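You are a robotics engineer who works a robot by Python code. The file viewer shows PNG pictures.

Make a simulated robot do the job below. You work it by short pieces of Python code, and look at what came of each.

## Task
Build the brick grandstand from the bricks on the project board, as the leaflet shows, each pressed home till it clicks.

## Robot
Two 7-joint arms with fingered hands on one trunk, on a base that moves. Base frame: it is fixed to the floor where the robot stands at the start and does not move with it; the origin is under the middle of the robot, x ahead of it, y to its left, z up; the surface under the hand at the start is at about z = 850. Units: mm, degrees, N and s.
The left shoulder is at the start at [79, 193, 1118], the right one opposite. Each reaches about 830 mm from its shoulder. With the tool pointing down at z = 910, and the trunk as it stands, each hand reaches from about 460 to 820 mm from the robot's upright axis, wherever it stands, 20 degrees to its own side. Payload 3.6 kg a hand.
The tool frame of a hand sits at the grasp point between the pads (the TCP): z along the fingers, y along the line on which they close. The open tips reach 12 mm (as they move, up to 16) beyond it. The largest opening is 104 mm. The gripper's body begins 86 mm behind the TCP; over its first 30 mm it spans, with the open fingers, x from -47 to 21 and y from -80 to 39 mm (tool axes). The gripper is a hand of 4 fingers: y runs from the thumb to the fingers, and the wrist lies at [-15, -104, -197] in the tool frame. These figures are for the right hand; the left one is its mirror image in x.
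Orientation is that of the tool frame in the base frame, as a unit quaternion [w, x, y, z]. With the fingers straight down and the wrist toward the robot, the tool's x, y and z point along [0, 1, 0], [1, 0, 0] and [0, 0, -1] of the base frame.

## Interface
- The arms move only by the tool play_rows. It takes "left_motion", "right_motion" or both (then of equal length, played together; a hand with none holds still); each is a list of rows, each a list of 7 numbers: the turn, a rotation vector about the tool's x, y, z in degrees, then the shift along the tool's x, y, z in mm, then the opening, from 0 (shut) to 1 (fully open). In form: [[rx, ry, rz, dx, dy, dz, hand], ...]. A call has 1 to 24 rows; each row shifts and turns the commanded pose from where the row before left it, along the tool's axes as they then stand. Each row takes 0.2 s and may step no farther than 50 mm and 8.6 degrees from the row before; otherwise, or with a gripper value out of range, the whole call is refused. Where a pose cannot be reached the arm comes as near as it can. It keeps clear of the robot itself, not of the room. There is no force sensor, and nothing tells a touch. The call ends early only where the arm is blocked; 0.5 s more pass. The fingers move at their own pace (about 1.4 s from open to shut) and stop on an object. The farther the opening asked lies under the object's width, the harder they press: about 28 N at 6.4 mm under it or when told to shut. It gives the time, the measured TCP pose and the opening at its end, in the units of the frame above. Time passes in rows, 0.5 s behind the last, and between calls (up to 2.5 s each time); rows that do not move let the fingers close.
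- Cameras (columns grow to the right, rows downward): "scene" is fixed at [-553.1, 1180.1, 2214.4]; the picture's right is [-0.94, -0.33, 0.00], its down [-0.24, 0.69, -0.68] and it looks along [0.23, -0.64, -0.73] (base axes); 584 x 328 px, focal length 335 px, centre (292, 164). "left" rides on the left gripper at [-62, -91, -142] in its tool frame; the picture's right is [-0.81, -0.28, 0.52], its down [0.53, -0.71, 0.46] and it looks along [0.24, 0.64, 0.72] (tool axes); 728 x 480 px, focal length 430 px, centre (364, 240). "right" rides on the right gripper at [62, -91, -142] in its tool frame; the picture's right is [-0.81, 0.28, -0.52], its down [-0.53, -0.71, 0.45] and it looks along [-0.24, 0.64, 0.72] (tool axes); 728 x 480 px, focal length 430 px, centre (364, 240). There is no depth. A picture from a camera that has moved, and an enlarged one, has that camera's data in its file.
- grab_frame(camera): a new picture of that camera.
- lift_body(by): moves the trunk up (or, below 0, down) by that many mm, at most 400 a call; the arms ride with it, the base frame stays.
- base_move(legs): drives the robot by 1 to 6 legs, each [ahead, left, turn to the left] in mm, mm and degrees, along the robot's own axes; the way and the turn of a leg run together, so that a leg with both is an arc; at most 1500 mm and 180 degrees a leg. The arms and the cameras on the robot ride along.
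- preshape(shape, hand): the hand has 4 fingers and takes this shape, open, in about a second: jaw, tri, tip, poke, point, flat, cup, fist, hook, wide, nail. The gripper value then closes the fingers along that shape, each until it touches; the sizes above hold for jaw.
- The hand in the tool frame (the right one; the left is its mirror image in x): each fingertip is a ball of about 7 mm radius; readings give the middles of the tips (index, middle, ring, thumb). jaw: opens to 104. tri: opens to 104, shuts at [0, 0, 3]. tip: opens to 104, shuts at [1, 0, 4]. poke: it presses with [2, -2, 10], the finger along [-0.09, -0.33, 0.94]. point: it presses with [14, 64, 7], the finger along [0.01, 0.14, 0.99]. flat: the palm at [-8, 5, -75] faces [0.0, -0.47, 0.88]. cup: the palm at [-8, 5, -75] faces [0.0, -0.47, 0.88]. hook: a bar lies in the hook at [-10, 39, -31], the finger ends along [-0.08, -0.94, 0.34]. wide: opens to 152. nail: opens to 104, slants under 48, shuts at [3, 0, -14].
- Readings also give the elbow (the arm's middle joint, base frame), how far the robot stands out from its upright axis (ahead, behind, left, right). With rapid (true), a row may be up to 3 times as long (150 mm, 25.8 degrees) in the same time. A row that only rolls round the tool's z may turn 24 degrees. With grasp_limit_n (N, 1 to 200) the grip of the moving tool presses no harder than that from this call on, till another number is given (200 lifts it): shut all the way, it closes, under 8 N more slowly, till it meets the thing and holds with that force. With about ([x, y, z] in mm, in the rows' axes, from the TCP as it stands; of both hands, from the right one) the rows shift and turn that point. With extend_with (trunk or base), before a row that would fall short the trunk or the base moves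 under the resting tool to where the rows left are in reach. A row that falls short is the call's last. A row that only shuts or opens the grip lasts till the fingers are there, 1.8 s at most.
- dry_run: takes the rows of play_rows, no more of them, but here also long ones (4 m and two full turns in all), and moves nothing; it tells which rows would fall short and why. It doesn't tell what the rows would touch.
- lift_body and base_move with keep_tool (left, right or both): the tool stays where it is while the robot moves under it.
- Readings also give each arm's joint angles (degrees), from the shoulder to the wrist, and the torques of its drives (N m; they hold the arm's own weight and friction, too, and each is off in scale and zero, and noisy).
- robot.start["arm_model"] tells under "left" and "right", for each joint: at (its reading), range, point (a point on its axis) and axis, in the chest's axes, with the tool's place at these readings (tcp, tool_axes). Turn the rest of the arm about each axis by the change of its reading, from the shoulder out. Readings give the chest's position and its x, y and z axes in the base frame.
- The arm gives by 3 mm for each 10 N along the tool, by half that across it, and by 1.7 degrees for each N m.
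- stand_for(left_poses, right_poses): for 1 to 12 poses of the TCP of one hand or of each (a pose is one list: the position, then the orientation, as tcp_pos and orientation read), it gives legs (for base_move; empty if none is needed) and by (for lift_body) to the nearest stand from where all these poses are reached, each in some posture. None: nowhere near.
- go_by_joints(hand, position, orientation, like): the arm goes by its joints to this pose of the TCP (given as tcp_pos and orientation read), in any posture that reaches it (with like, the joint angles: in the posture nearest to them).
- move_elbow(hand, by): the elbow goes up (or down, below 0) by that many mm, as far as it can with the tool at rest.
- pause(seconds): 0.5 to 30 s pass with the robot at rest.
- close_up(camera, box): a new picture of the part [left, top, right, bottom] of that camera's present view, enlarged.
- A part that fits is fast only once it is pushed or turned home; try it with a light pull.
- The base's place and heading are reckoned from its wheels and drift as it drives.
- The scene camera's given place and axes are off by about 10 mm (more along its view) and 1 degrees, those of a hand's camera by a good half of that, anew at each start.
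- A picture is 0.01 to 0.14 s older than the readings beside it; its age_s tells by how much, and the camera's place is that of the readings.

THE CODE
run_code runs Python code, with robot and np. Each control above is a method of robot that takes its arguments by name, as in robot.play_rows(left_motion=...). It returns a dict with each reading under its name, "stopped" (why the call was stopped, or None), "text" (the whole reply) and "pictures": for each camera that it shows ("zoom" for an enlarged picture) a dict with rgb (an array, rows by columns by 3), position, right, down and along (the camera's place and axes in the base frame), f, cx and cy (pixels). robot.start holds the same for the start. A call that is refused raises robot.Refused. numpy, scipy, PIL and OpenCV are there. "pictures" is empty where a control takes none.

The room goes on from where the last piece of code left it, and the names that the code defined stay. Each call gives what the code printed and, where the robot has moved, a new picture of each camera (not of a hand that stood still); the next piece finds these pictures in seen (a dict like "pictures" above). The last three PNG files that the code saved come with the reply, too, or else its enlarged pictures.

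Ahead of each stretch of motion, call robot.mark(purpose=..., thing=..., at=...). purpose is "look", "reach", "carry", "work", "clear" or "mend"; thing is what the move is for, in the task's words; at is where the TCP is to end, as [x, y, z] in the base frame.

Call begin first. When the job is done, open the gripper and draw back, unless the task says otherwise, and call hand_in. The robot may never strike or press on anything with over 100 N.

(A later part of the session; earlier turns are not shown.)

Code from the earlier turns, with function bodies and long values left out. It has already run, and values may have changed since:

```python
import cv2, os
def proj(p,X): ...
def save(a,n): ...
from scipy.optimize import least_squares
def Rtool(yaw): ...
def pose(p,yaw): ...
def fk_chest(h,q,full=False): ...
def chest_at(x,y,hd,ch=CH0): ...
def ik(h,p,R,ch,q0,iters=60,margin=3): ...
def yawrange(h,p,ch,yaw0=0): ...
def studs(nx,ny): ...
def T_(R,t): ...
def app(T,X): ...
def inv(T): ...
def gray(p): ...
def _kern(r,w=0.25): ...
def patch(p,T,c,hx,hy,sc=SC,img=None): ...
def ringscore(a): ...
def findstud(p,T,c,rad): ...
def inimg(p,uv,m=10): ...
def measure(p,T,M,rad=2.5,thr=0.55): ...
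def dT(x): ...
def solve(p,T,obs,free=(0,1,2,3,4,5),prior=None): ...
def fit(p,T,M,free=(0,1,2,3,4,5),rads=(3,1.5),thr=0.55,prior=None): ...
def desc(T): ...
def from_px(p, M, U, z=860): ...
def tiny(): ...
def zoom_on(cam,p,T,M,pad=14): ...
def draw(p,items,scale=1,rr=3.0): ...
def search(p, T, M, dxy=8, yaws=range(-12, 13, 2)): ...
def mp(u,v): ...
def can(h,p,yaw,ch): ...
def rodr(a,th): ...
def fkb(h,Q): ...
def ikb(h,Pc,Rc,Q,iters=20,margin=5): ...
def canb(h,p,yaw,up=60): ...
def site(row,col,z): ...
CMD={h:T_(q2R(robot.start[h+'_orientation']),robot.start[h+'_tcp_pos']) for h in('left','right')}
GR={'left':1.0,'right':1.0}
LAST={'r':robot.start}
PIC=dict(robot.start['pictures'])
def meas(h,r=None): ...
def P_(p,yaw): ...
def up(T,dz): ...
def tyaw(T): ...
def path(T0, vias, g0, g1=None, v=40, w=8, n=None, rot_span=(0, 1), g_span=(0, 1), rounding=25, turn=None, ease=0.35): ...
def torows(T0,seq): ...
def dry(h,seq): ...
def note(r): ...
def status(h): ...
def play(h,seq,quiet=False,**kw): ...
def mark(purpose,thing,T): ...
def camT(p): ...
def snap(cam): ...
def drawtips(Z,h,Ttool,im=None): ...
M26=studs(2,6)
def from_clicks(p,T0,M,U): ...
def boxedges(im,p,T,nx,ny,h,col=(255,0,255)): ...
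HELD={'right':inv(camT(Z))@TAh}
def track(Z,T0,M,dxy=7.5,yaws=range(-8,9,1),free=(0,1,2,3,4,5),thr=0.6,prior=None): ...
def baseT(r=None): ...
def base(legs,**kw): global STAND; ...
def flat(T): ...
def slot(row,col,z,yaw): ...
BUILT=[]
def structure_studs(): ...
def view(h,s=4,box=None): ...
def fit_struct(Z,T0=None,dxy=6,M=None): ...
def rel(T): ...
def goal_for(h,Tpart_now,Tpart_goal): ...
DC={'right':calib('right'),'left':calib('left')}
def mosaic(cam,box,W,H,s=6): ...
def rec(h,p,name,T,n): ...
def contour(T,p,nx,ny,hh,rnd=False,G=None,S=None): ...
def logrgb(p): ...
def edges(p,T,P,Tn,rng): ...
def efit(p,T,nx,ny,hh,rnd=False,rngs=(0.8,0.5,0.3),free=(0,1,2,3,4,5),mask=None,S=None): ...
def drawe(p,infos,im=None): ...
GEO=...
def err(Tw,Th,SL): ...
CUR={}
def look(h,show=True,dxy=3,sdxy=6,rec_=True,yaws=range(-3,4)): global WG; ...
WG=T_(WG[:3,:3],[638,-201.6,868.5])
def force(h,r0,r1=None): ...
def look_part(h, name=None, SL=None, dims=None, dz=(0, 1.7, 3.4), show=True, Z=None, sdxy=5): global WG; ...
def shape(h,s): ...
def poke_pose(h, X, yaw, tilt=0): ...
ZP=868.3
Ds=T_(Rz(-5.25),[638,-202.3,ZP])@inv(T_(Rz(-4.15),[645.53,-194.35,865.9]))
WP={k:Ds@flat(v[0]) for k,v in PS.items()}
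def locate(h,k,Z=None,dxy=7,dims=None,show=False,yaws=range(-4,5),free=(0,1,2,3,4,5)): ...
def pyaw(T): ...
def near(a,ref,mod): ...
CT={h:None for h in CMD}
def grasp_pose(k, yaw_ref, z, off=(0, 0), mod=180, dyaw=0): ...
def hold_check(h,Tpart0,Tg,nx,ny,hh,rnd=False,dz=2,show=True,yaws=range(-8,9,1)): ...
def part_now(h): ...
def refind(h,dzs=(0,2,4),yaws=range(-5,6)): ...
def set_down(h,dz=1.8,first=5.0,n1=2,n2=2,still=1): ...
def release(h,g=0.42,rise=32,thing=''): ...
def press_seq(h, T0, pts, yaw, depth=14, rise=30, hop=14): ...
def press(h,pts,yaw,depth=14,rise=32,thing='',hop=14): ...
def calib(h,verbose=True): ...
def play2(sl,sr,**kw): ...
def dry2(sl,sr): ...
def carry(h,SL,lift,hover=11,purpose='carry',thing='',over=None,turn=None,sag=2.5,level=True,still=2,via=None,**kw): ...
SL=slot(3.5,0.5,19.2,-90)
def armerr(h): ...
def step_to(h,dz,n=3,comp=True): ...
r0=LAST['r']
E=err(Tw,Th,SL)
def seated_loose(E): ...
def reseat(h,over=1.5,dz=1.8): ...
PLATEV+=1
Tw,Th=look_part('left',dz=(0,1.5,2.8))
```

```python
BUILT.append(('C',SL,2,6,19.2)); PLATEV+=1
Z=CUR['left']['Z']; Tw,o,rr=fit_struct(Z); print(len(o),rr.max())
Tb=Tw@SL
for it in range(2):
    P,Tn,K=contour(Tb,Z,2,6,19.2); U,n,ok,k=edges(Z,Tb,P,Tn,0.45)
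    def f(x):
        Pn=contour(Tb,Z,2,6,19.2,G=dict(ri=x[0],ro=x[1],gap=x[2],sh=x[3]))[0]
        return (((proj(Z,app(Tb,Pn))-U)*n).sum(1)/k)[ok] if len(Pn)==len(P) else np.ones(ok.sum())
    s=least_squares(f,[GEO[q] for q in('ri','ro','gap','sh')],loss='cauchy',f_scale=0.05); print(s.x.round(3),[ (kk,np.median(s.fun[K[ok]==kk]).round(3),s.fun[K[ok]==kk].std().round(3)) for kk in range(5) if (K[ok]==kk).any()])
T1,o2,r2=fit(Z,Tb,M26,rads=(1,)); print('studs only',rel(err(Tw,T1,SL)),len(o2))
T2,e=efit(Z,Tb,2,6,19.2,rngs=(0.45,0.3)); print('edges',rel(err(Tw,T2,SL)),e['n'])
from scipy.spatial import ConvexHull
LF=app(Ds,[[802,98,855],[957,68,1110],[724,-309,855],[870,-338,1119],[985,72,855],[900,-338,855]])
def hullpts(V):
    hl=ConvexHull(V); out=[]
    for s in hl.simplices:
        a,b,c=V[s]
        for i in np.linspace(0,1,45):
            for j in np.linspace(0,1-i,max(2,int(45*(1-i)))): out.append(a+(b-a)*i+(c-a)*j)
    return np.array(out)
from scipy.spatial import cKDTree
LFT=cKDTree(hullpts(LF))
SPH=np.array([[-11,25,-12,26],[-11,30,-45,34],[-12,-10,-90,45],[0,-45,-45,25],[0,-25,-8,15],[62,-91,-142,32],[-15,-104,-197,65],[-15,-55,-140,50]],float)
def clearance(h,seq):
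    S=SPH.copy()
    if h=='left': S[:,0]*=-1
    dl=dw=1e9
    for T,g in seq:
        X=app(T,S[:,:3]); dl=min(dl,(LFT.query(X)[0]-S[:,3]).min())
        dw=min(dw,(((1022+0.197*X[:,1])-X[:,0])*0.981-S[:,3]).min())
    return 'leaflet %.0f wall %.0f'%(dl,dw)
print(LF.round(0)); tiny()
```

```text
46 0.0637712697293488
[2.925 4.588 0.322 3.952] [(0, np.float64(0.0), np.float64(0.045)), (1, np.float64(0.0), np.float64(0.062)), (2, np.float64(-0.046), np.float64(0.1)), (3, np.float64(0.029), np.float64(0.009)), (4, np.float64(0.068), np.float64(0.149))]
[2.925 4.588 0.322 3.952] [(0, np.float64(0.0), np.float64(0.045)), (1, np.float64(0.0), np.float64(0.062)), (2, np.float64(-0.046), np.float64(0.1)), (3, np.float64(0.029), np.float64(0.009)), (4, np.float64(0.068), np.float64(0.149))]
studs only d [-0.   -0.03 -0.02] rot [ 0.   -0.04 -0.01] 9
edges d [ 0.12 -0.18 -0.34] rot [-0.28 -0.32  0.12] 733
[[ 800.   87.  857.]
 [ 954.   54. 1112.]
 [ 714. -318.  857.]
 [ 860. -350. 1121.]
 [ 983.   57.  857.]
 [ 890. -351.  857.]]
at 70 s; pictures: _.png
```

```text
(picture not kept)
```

```python
GEO=dict(ri=2.925,ro=4.59,gap=0.3,sh=3.97)
T2,e=efit(Z,Tb,2,6,19.2,rngs=(0.45,0.3)); print('edges',rel(err(Tw,T2,SL)),e['n'])
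ZT=ZP-10.4
Tg,Tp0=grasp_pose('O2',-9,ZT+45,(-22,0))
print(Tg[:3,3],tyaw(Tg))
sl=path(CMD['left'],[[660,-60,950],[740,190,950],Tg],1.0,0.42,v=48,rounding=90,rot_span=(0.1,0.8),g_span=(0.2,0.9))
print(len(sl),clearance('left',sl),dry('left',sl)['text']); tiny()
```

```text
edges d [ 0.08 -0.08 -0.2 ] rot [-0.16 -0.19  0.06] 732
[948.57351056 187.06462853 902.9       ] -9.08816602480693
16 leaflet 60 wall 45 every row is in reach
left fingertips at the last pose, as now bent (base frame): [[948.0, 186.0, 901.0], [946.0, 198.0, 951.0], [946.0, 214.0, 959.0], [945.0, 183.0, 945.0]]
at 70 s; pictures: scene, _.png
```

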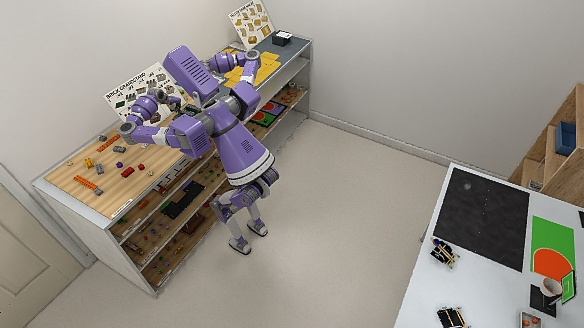

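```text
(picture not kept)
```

```python
mark('reach','orange 2x10 plate',up(Tg,-45))
shape('left','nail')
r=play('left',sl+[sl[-1]]); print(r['left_fingertips'])
T,e,Zc=locate('left','O2',show=False)
Zt=mosaic('left',[270,180,480,450],728,480,s=5)
a=drawtips(Zt,'left',camT(Zt)@inv(CT['left']@DC['left']))
save(np.clip(255*(a/255.)**0.6,0,255).astype(np.uint8),'a.png')
S=mosaic('scene',[75,110,135,165],584,328); save(cv2.resize(S['rgb'],None,fx=3,fy=3,interpolation=cv2.INTER_CUBIC),'b.png')
```

```text
nail 94.3 [[0.2, 57.8, 2.9], [8.4, -4.3, -47.6], [25.5, -7.0, -54.7], [0.3, -56.8, 1.7]] None
t 74.6 left tcp [951.2 185.4 903.2] yaw -9.2 | meas-cmd [ 2.6 -1.7  0.3] rot [-0.1  0.2 -0.1] | w 43.8 stopped None
[[-0.5, 28.6, -14.8], [8.4, -4.3, -47.6], [24.3, -7.1, -55.5], [-0.3, -30.0, -15.7]]
O2 pos [944.01 165.7  869.12] yaw -9.22 tilt(x,y) [-0.04  0.01] studs 15 edges 1170 moved [-1.1  0.4  0.8]
at 75 s; pictures: scene, left, a.png, b.png
```

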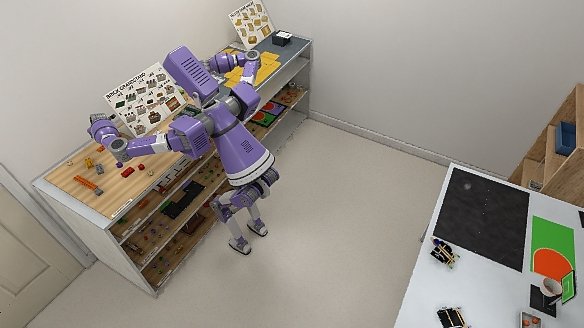

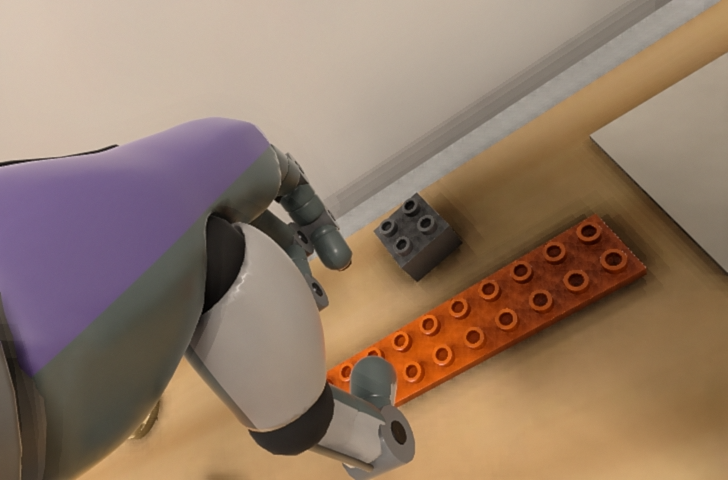

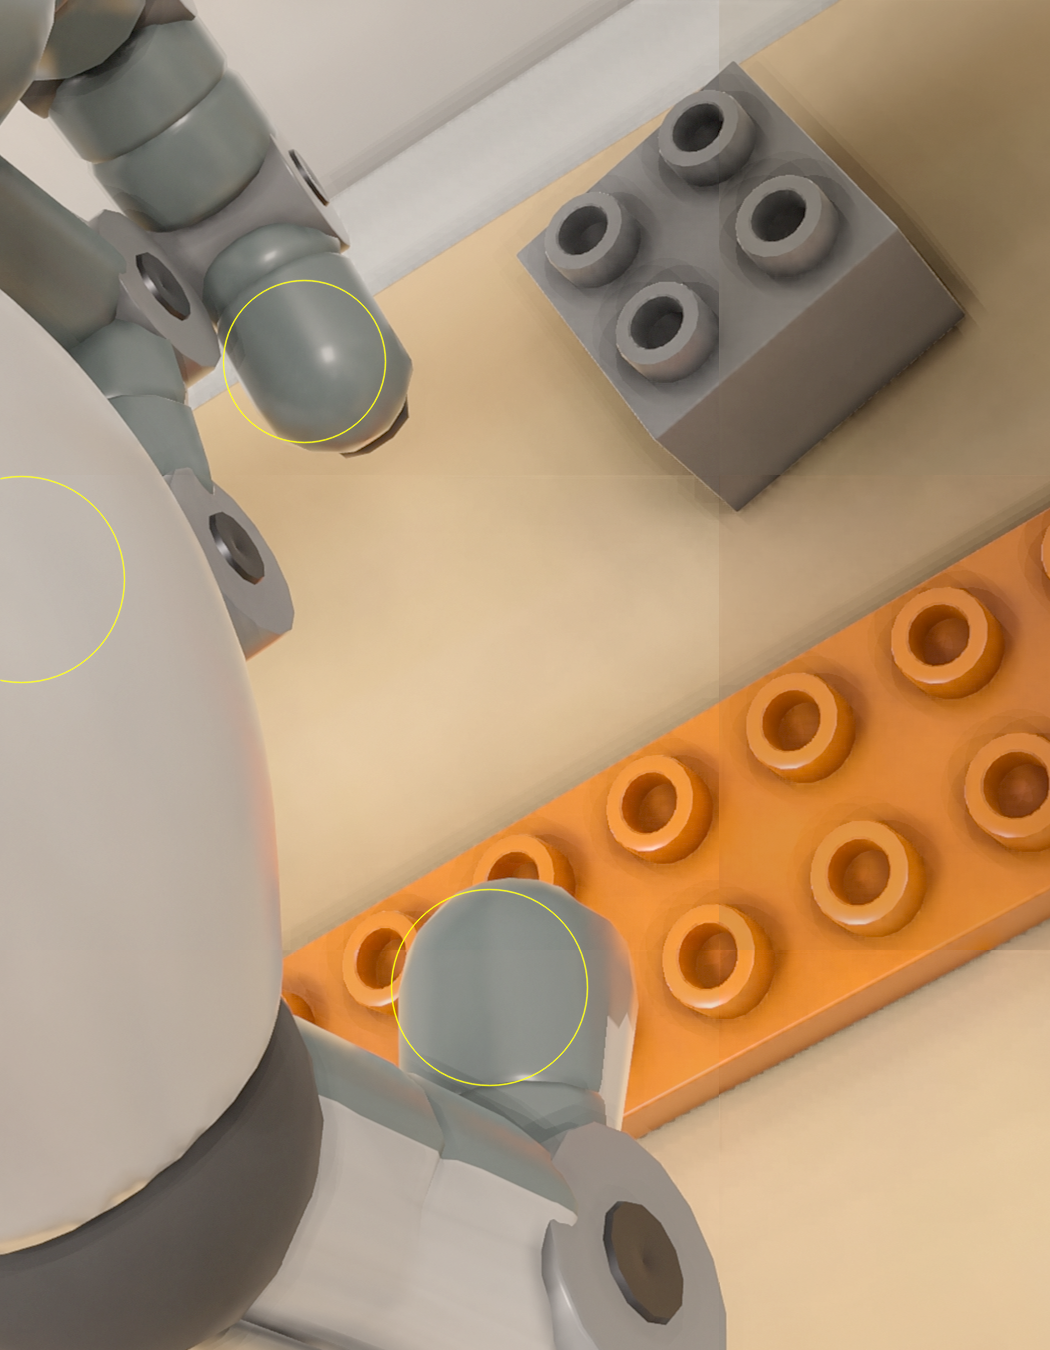

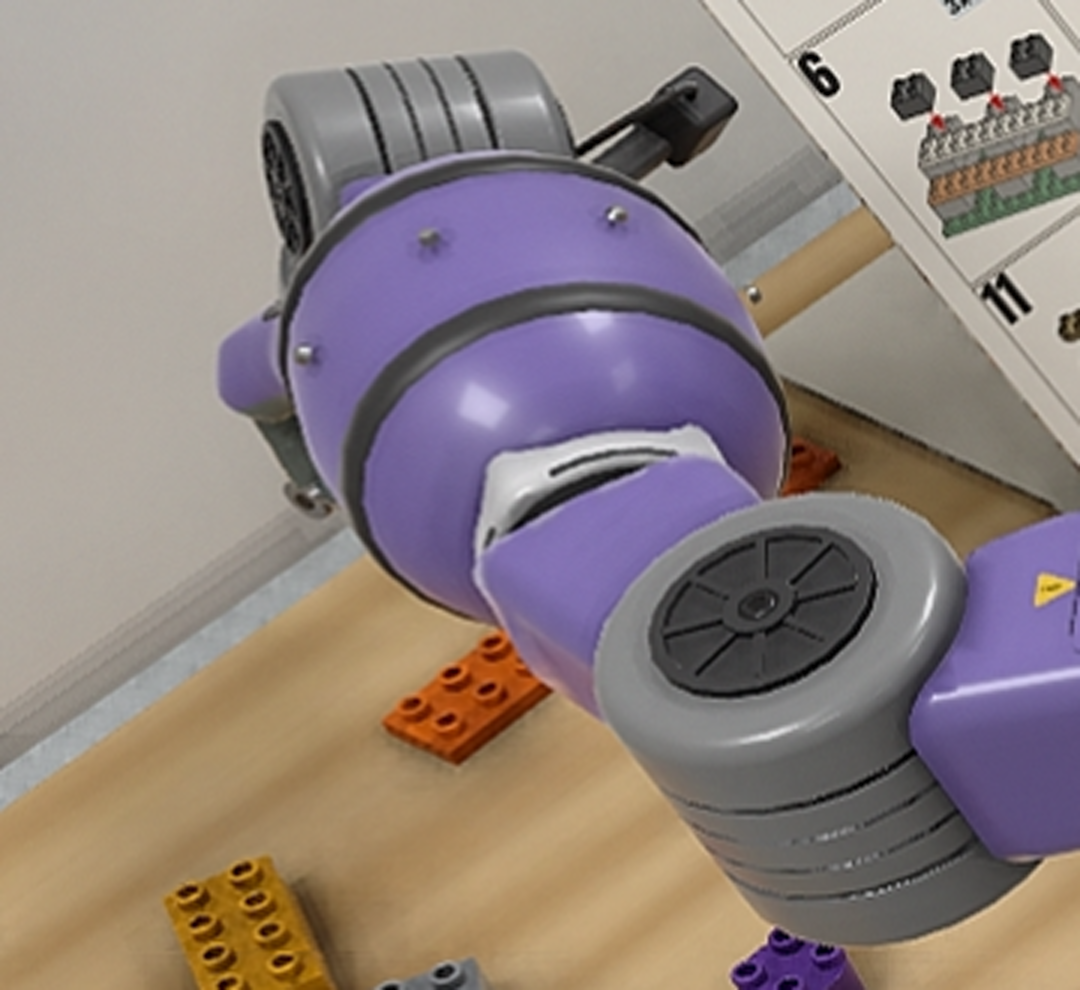

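```python
WP['O2']=flat(T); r0=LAST['r']
Tg,Tp0=grasp_pose('O2',-9,851,(-25,-0.7))
mark('reach','orange 2x10 plate',Tg)
r=play('left',path(CMD['left'],[up(Tg,20)[:3,3],Tg],GR['left'],v=16)); print(r['left_fingertips'],force('left',r0).round(1),armerr('left').round(1))
def tipview(h,s=5,name='a.png'):
    box=[270,170,500,450] if h=='left' else [228,170,458,450]
    Zt=mosaic(h,box,728,480,s=s)
    a=drawtips(Zt,h,camT(Zt)@inv(CT[h]@DC[h]))
    save(cv2.resize(np.clip(255*(a/255.)**0.65,0,255).astype(np.uint8),None,fx=0.7,fy=0.7,interpolation=cv2.INTER_AREA),name)
T=hold_check('left',Tp0,Tg,2,10,6.4,dz=0,show=False)
tipview('left')
```

```text
t 75.8 left tcp [948.6 190.7 852.5] yaw -9.2 | meas-cmd [-0.1  0.4  1.5] rot [0.  0.  0.1] | w 43.9 stopped None
[[-0.5, 28.6, -14.8], [8.4, -4.3, -47.6], [24.3, -7.1, -55.5], [-0.3, -30.0, -15.7]] [ 0.8 -0.1 -0. ] [ 1.8 -1.7 27.7]
held n 955 in tool [-26.   -3.4 -14.9] rot [-0.  -0.   0.1] [[-0.5, 28.6, -14.8], [8.4, -4.3, -47.6], [24.3, -7.1, -55.5], [-0.3, -30.0, -15.7]]
at 76 s; pictures: scene, left, _.png, a.png
```

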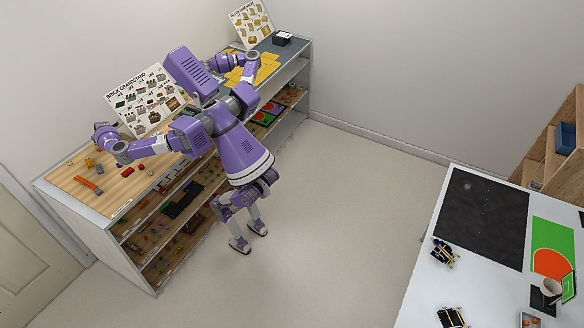

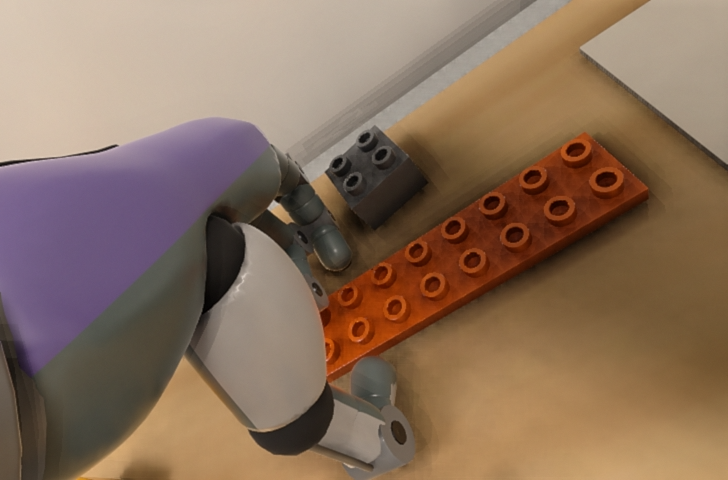

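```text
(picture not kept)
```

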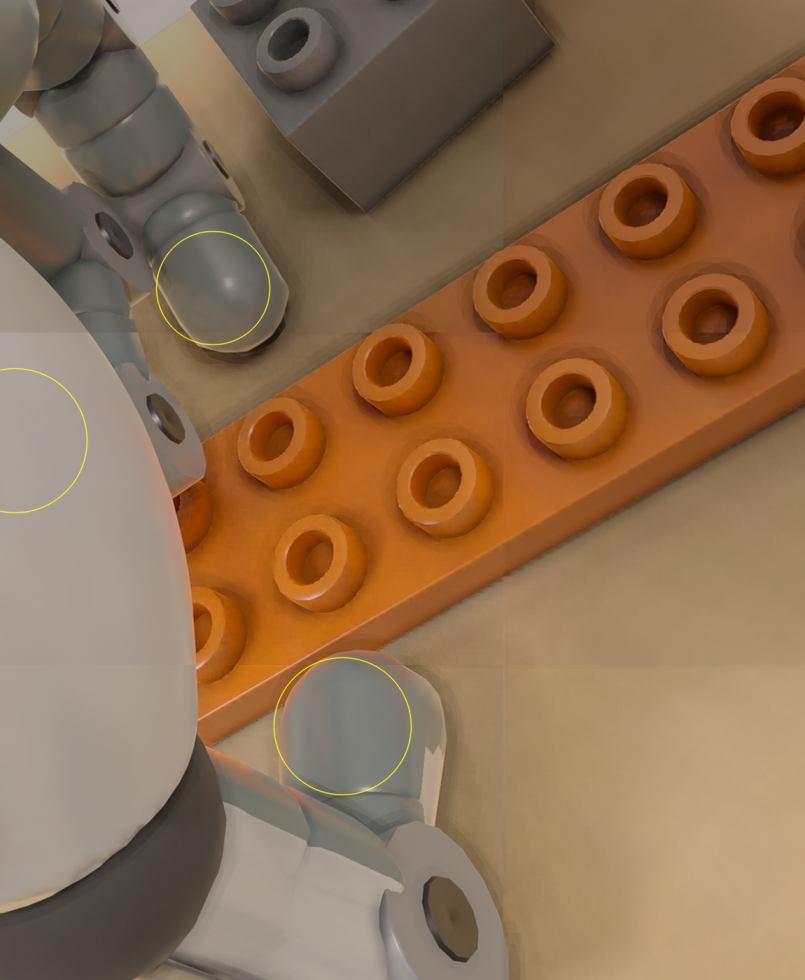

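```python
r0=LAST['r']
Tg=CMD['left']@T_(np.eye(3),[-0.5,-2,4.5])
r=play('left',path(CMD['left'],[Tg],GR['left'],n=2)); print(r['left_fingertips'],force('left',r0).round(1))
CUR['left']=dict(name='O2',nx=2,ny=10,h=6.4,thing='orange 2x10 plate')
refind('left',dzs=(-3,-4.5))
tipview('left')
```

```text
t 76.4 left tcp [948.3 191.5 852.5] yaw -9.0 | meas-cmd [1.7 1.4 6. ] rot [-0.  -0.2  0.2] | w 44.1 stopped None
[[-0.5, 28.6, -14.8], [8.4, -4.3, -47.6], [24.3, -7.1, -55.5], [-0.3, -30.0, -15.7]] [-2.3  1.   7.8]
refind n 932 d [2.24 0.6  0.49] rot [ 0.03  0.17 -0.1 ] in tool [-25.4  -1.1 -15.4]
at 76 s; pictures: scene, a.png
```

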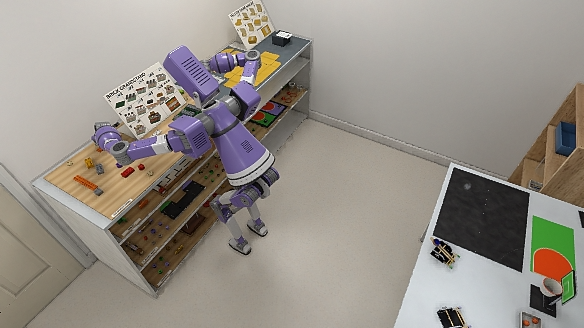

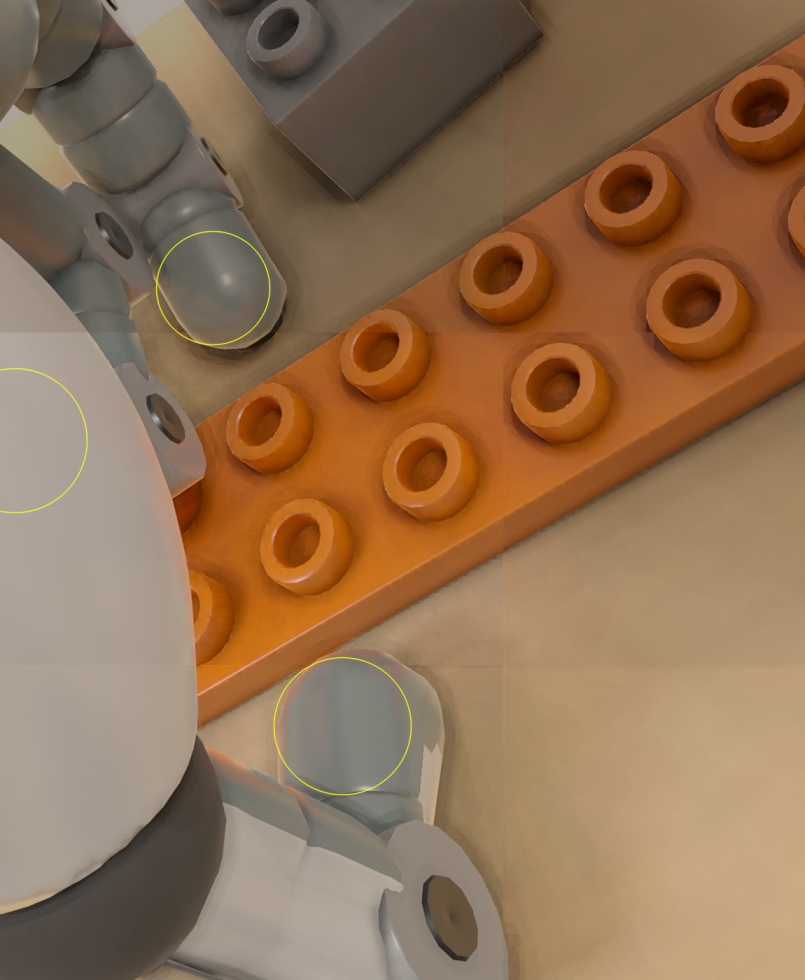

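```python
Tg=up(CMD['left'],3)
r=play('left',[(Tg,GR['left']),(Tg,0.0)],grasp_limit_n=6); print(r['left_fingertips'],force('left',r0).round(1))
refind('left',dzs=(0,-2,2))
tipview('left')
```

```text
t 77.3 left tcp [947.5 190.5 852.3] yaw -9.1 | meas-cmd [0.9 0.4 2.8] rot [-0.  -0.2  0.1] | w 33.5 stopped None
[[-2.1, 22.3, -14.2], [8.4, -4.3, -47.6], [24.3, -7.1, -55.5], [-2.4, -24.2, -14.9]] [ 0.9 -0.2  3.4]
refind n 904 d [0.22 1.28 0.33] rot [-0.02 -0.1   0.33] in tool [-24.1  -0.9 -15.7]
at 77 s; pictures: scene, left, a.png
```

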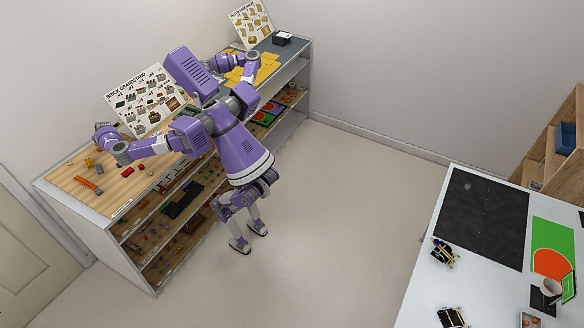

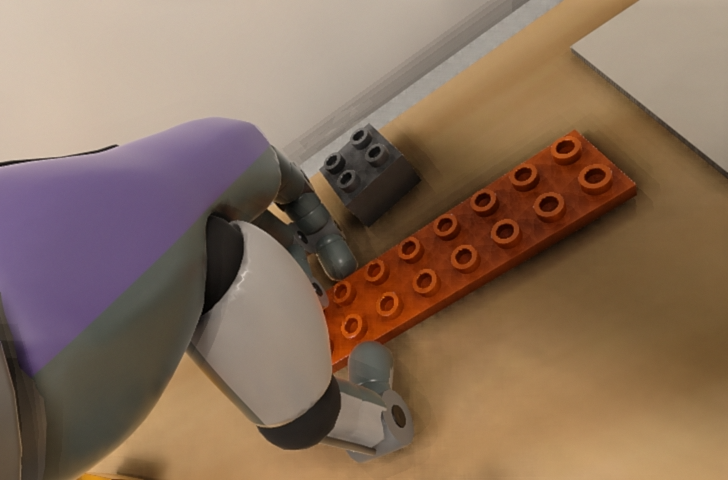

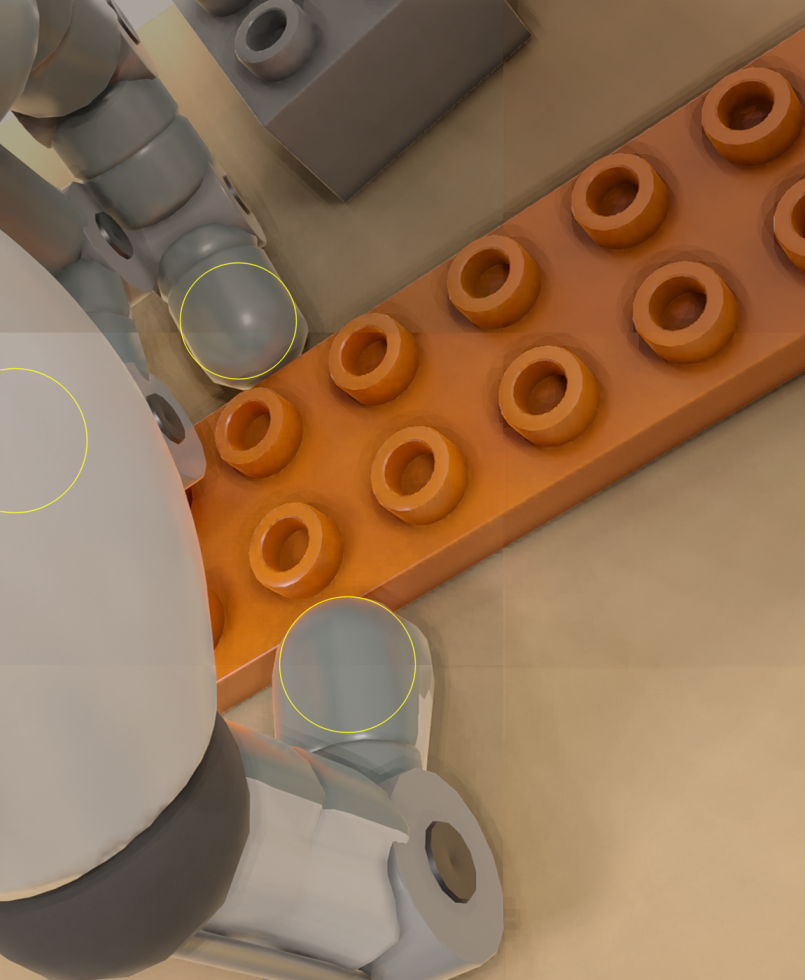

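```python
T0=CMD['left']; mark('carry','orange 2x10 plate',up(T0,26))
r=play('left',[(T0,0.0),(up(T0,4),0.0),(up(T0,10),0.0),(up(T0,18),0.0),(up(T0,26),0.0)]); print(r['left_fingertips'],force('left',r0).round(1))
tipview('left')
refind('left',dzs=(0,3,6))
```

```text
t 78.8 left tcp [945.6 190.8 875.4] yaw -9.2 | meas-cmd [-1.   0.7 -0.1] rot [ 0.1 -0.1 -0. ] | w 12.5 stopped None
[[-3.8, 7.0, -13.7], [9.4, -4.6, -48.7], [25.3, -7.6, -57.6], [-3.0, -20.5, -15.1]] [-0.1 -0.1 -0.6]
refind n 369 d [  9.    -4.42 -24.18] rot [-0.08 -0.15 -2.78] in tool [-28.5   8.1   8.5]
at 79 s; pictures: scene, left, a.png
```

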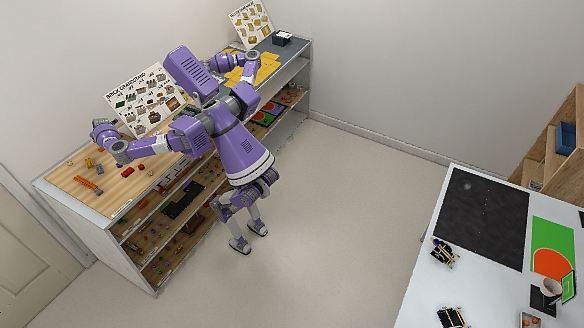

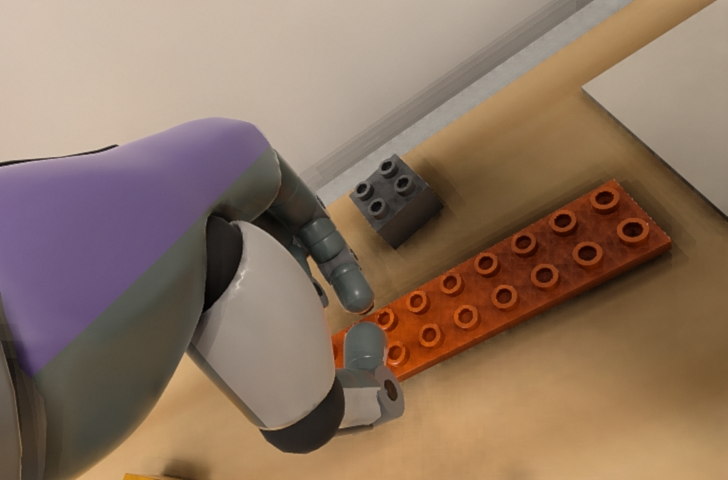

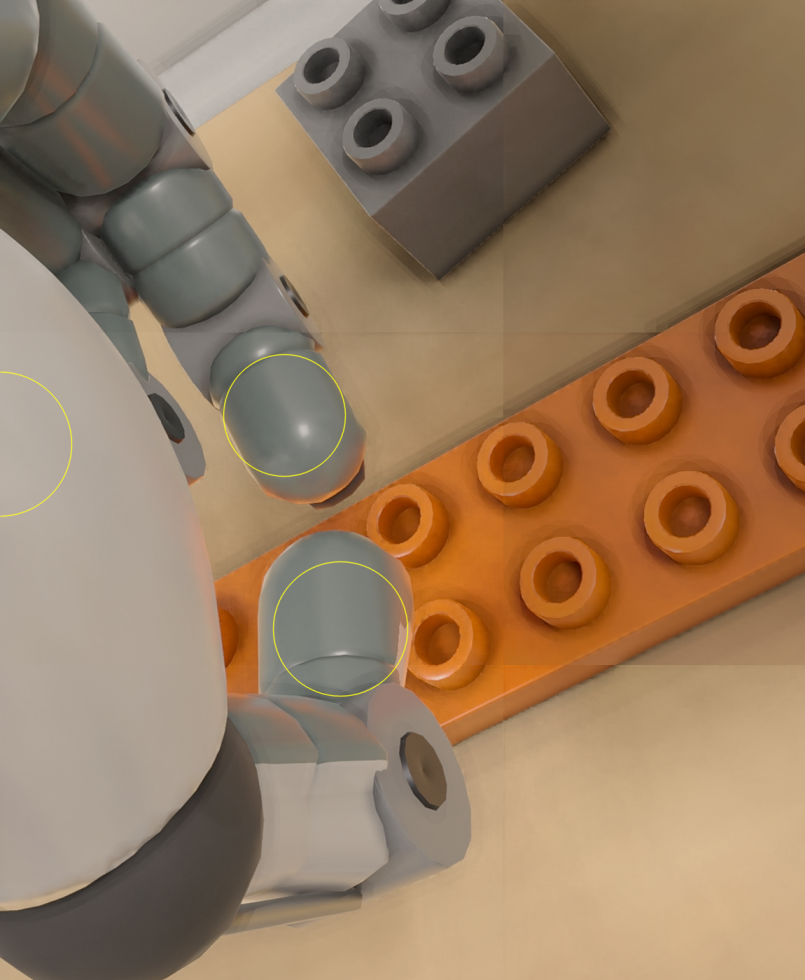

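```python
T1=up(CMD['left'],27); mark('mend','orange 2x10 plate',T1)
r=play('left',path(CMD['left'],[T1],0.0,0.42,n=2))
shape('left','tri')
T,e,Zc=locate('left','O2',yaws=range(-6,7)); 
if e['n']>600: WP['O2']=flat(T)
Tg,Tp0=grasp_pose('O2',-9,ZT+11,(-29.5,-0.5))
r=play('left',path(CMD['left'],[up(Tg,16)],1.0,0.42,n=5)+[(up(Tg,16),0.42)]); print(r['left_fingertips']); r0=r
T=hold_check('left',up(Tp0,-16),Tg,2,10,6.4,dz=0,show=False)
tipview('left')
```

```text
t 79.9 left tcp [946.5 189.6 902.1] yaw -9.2 | meas-cmd [-0.1 -0.5 -0.4] rot [-0.1 -0.1 -0. ] | w 40.1 stopped None
tri 101.5 [[-8.0, 55.1, 4.2], [9.2, 56.1, 5.5], [24.9, -6.7, -55.9], [0.5, -58.6, 2.5]] None
O2 pos [936.37 164.04 866.94] yaw -11.91 tilt(x,y) [0.08 0.01] studs 16 edges 1200 moved [-7.6 -1.7 -2.2]
t 82.5 left tcp [942.9 193.1 886.6] yaw -12.1 | meas-cmd [-0.1  0.3  1.7] rot [ 0.2 -0.  -0.2] | w 44.6 stopped None
[[-9.1, 29.4, 3.9], [9.0, 28.4, 4.1], [25.8, -8.3, -55.5], [0.0, -29.4, 3.5]]
held n 1059 in tool [-29.9  -2.7  19.5] rot [-0.  -0.1 -0.3] [[-9.1, 29.4, 3.9], [9.0, 28.4, 4.1], [25.8, -8.3, -55.5], [0.0, -29.4, 3.5]]
at 82 s; pictures: scene, left, _.png, a.png
```

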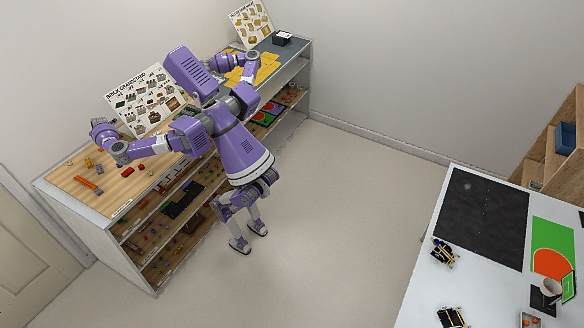

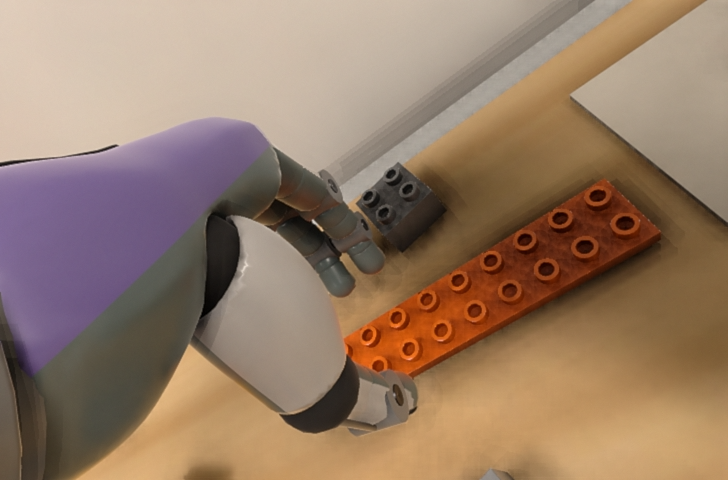

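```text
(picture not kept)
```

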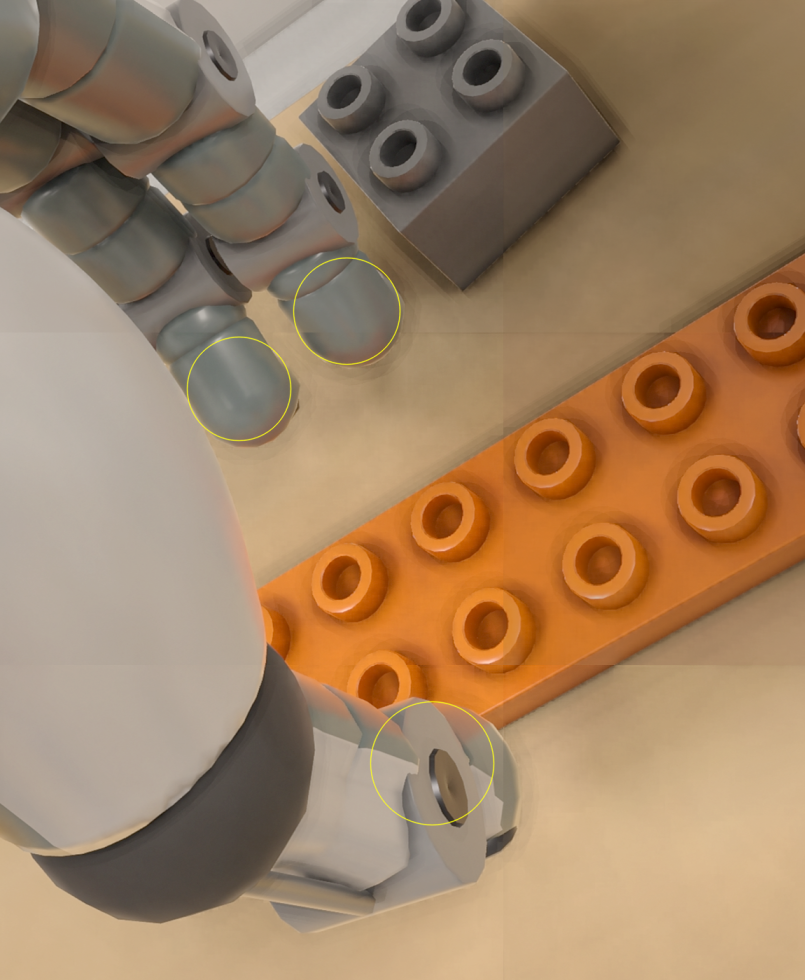

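```python
Tg=CMD['left']@T_(np.eye(3),[-1.5,-2.2,19.3])
mark('reach','orange 2x10 plate',Tg)
r=play('left',path(CMD['left'],[Tg],GR['left'],n=3)+[(Tg,0.42)]); print(r['left_fingertips'],force('left',r0).round(1))
HELD['left']=inv(CT['left']@DC['left'])@T_(np.eye(3),[1.5,2.2,-19.3])@CT['left']@DC['left']@HELD['left']
refind('left',dzs=(0,-1.5,1.5)); tipview('left')
```

```text
t 83.5 left tcp [940.4 192.6 870.1] yaw -12.1 | meas-cmd [-0.1  0.8  4.5] rot [ 0.   0.  -0.2] | w 44.1 stopped None
[[-8.7, 28.9, 3.6], [9.2, 28.7, 3.9], [24.5, -6.3, -55.6], [0.0, -29.4, 3.5]] [-0.7  0.4  5. ]
refind n 1048 d [ 0.56 -0.88 -3.04] rot [ 0.06  0.01 -0.04] in tool [-29.2   0.1   3.3]
at 84 s; pictures: scene, left, a.png
```

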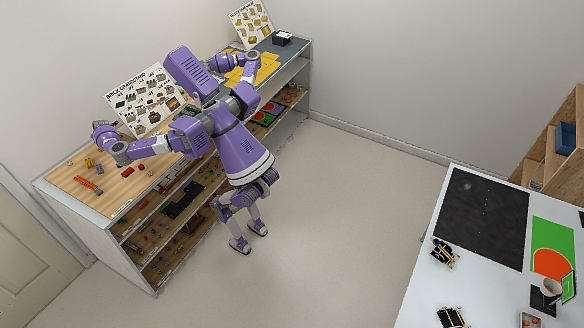

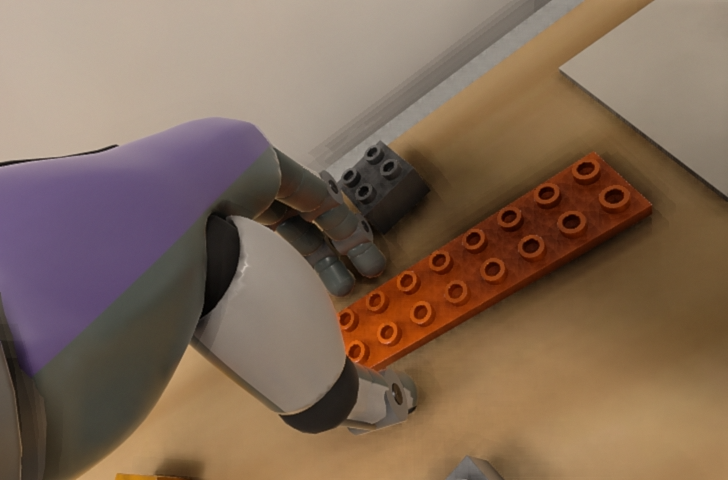

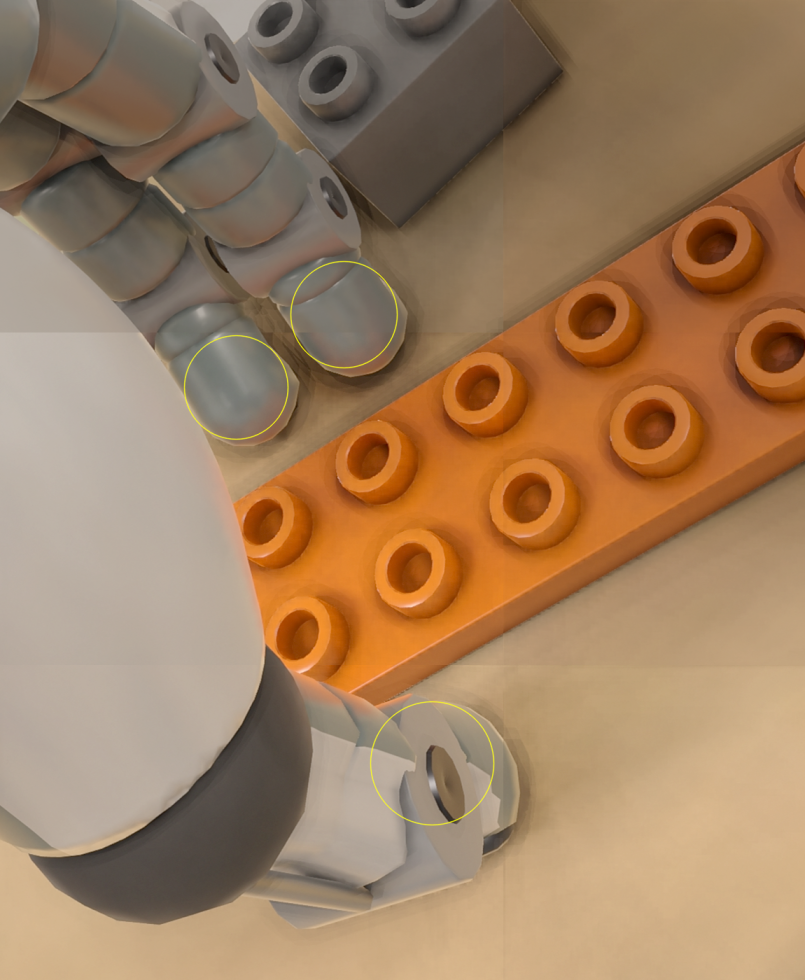

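```python
Tg=up(CMD['left'],1.5)
r=play('left',[(Tg,GR['left']),(Tg,0.0),(Tg,0.0),(Tg,0.0)],grasp_limit_n=8); print(r['left_fingertips'],force('left',r0).round(1))
refind('left',dzs=(0,-1.5,1.5)); tipview('left',name='b.png')
mark('carry','orange 2x10 plate',up(Tg,7))
r=play('left',[(up(Tg,3.5),0.0),(up(Tg,7),0.0)]); print(r['left_fingertips'],force('left',r0).round(1))
refind('left',dzs=(0,2,4)); tipview('left')
```

```text
t 84.8 left tcp [941.1 192.6 873.3] yaw -12.1 | meas-cmd [0.6 0.8 6.2] rot [-0.  -0.2 -0.2] | w 22.2 stopped None
[[-8.7, 16.8, 4.1], [9.5, 17.5, 3.9], [24.5, -6.3, -55.6], [-0.5, -20.5, 3.3]] [0.9 0.1 8.7]
refind n 991 d [-1.27  0.18 -2.49] rot [-0.02  0.11  0.52] in tool [-29.1  -1.2   5.7]
t 85.7 left tcp [941.8 192.4 878.1] yaw -12.1 | meas-cmd [1.3 0.6 4. ] rot [ 0.   0.  -0.2] | w 11.9 stopped None
[[-9.5, 7.5, 2.7], [8.8, 10.6, 2.8], [25.2, -7.1, -56.4], [0.3, -11.9, 2.0]] [ 1.4 -0.3  3.8]
refind n 977 d [-2.55 -0.95 -4.34] rot [-0.05 -0.19  0.87] in tool [-30.1  -3.7  10.1]
at 86 s; pictures: scene, left, b.png, a.png
```

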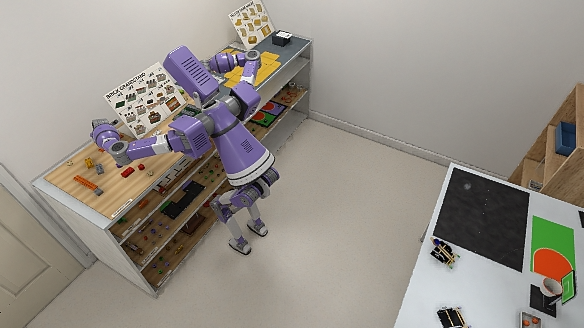

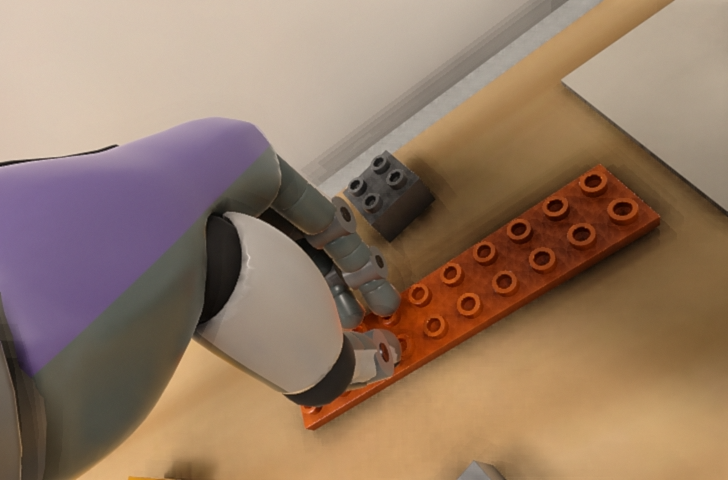

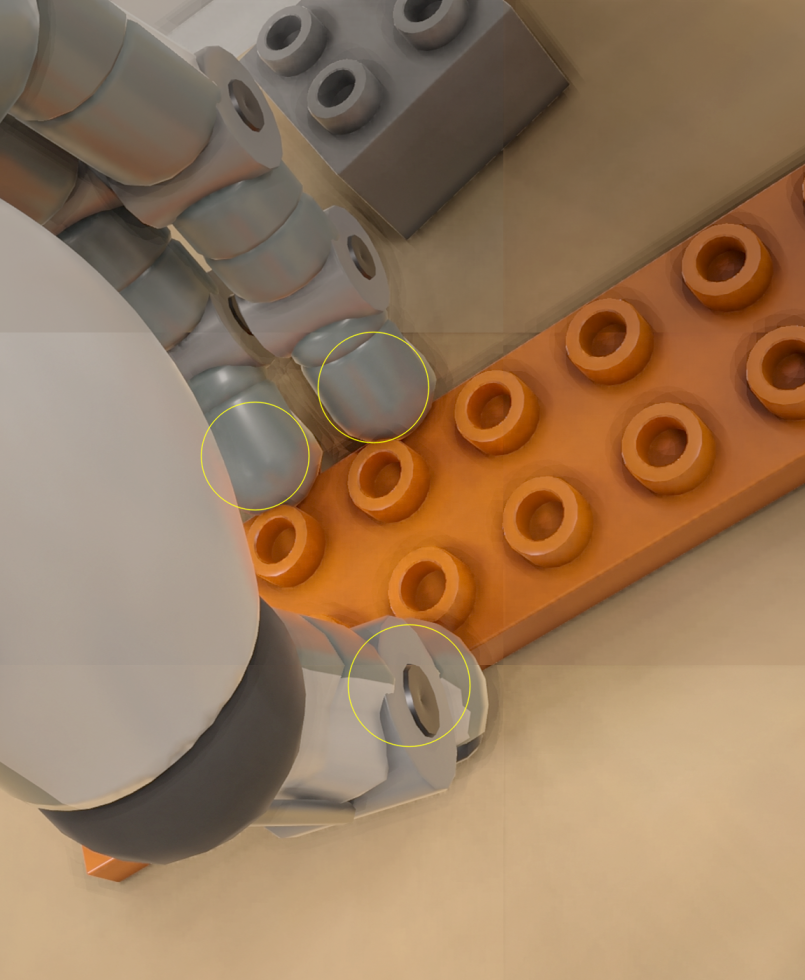

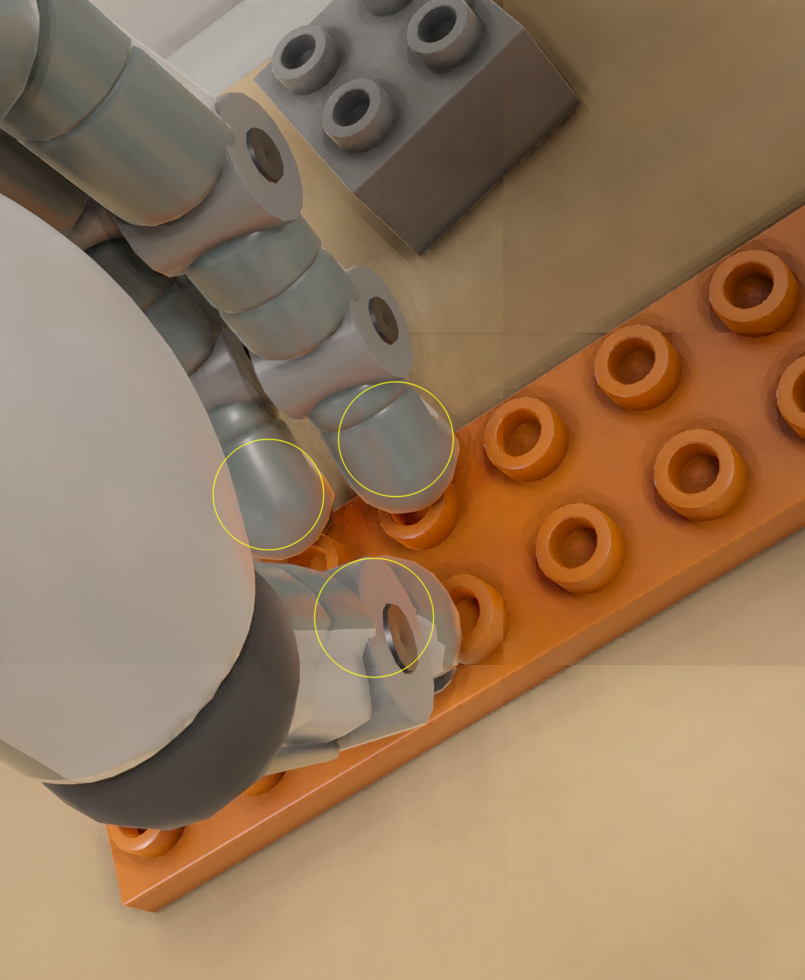

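```python
WP['O2']=flat(part_now('left')); WP['O2'][:3,3]=(camT(PIC['left'])@DC['left']@HELD['left'])[:3,3]; WP['O2'][2,3]=ZP
print(desc(WP['O2']))
# plate thickness from the last picture
Z=view('left',4,[246,110,728,480]); T=camT(Z)@HELD['left']
T1,o,rr=fit(Z,T,studs(2,10),rads=(1.5,1),thr=0.65); print(len(o),rr.max())
for hh in(5.6,5.8,6.0,6.2,6.4,6.6):
    P,Tn,K=contour(T1,Z,2,10,hh); U,n,ok,k=edges(Z,T1,P,Tn,0.6); res=((proj(Z,app(T1,P))-U)*n).sum(1)/k; m=ok&(K==3)
    print(hh,m.sum(),np.median(res[m]).round(3))
Tg,Tp0=grasp_pose('O1',79,ZT+4-15.2,(0,-0.7))
Tu=up(CMD['left'],35)
sl=path(Tu,[up(Tg,65)[:3,3],up(Tg,40)],1.0,0.42,v=45,rounding=40,rot_span=(0,0.9))
seq=[(Tu,0.4)]+sl+[(Tg,0.42)]
print(len(sl),clearance('left',sl),dry('left',seq)['text']); tiny()
```

```text
pos [932.88 163.07 868.3 ] yaw -10.22 tilt(x,y) [ 0. -0.]
12 0.019889578208520522
5.6 155 -0.349
5.8 154 -0.259
6.0 155 -0.176
6.2 152 -0.088
6.4 154 0.004
6.6 157 0.096
13 leaflet 73 wall 61 every row is in reach
left fingertips at the last pose, as now bent (base frame): [[871.0, 466.0, 845.0], [854.0, 472.0, 845.0], [835.0, 459.0, 905.0], [859.0, 450.0, 846.0]]
at 86 s; pictures: scene, _.png
```

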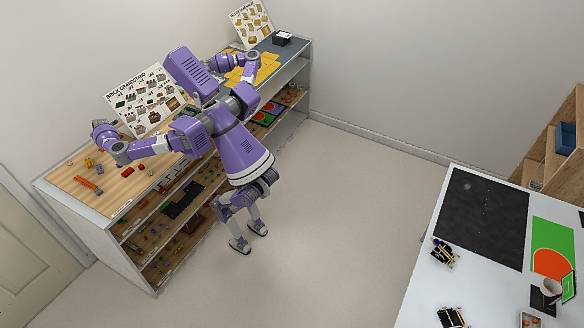

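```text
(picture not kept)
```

```python
mark('mend','orange 2x10 plate',Tg)
play('left',path(CMD['left'],[Tu],0.1,0.42,n=3),grasp_limit_n=200)
shape('left','nail')
r=play('left',sl+[sl[-1]]); r0=r; print(r['left_fingertips'])
T,e,Zc=locate('left','O1',show=True)
for k in('T3','Y'):
    try:
        T2,e2,_=locate('left',k,free=(0,1,2,5))
    except Exception as ex: print(k,'not seen')
```

```text
t 86.8 left tcp [939.3 193.1 910.6] yaw -12.1 | meas-cmd [-1.2  1.3  1.5] rot [ 0.   0.  -0.2] | w 40.4 stopped None
nail 97.8 [[-1.0, 57.2, 2.7], [8.9, -3.8, -43.6], [25.1, -7.3, -54.8], [-0.5, -59.3, 1.6]] None
t 91.1 left tcp [861.3 460.2 888.7] yaw 78.6 | meas-cmd [0.8 0.8 2. ] rot [-0.1 -0.2 -0.1] | w 41.8 stopped None
[[-0.5, 28.2, -13.8], [9.0, -3.8, -47.1], [25.1, -7.3, -54.8], [-1.3, -29.0, -14.6]]
O1 pos [859.   458.53 869.45] yaw 78.64 tilt(x,y) [-0.06  0.09] studs 12 edges 872 moved [-1.4 -0.2  1.1]
T3 not seen
Y pos [932.47 340.72 885.18] yaw 54.57 tilt(x,y) [0. 0.] studs 1 edges 42 moved [-1.7 -0.7  4.1]
at 91 s; pictures: scene, left, b.png
```

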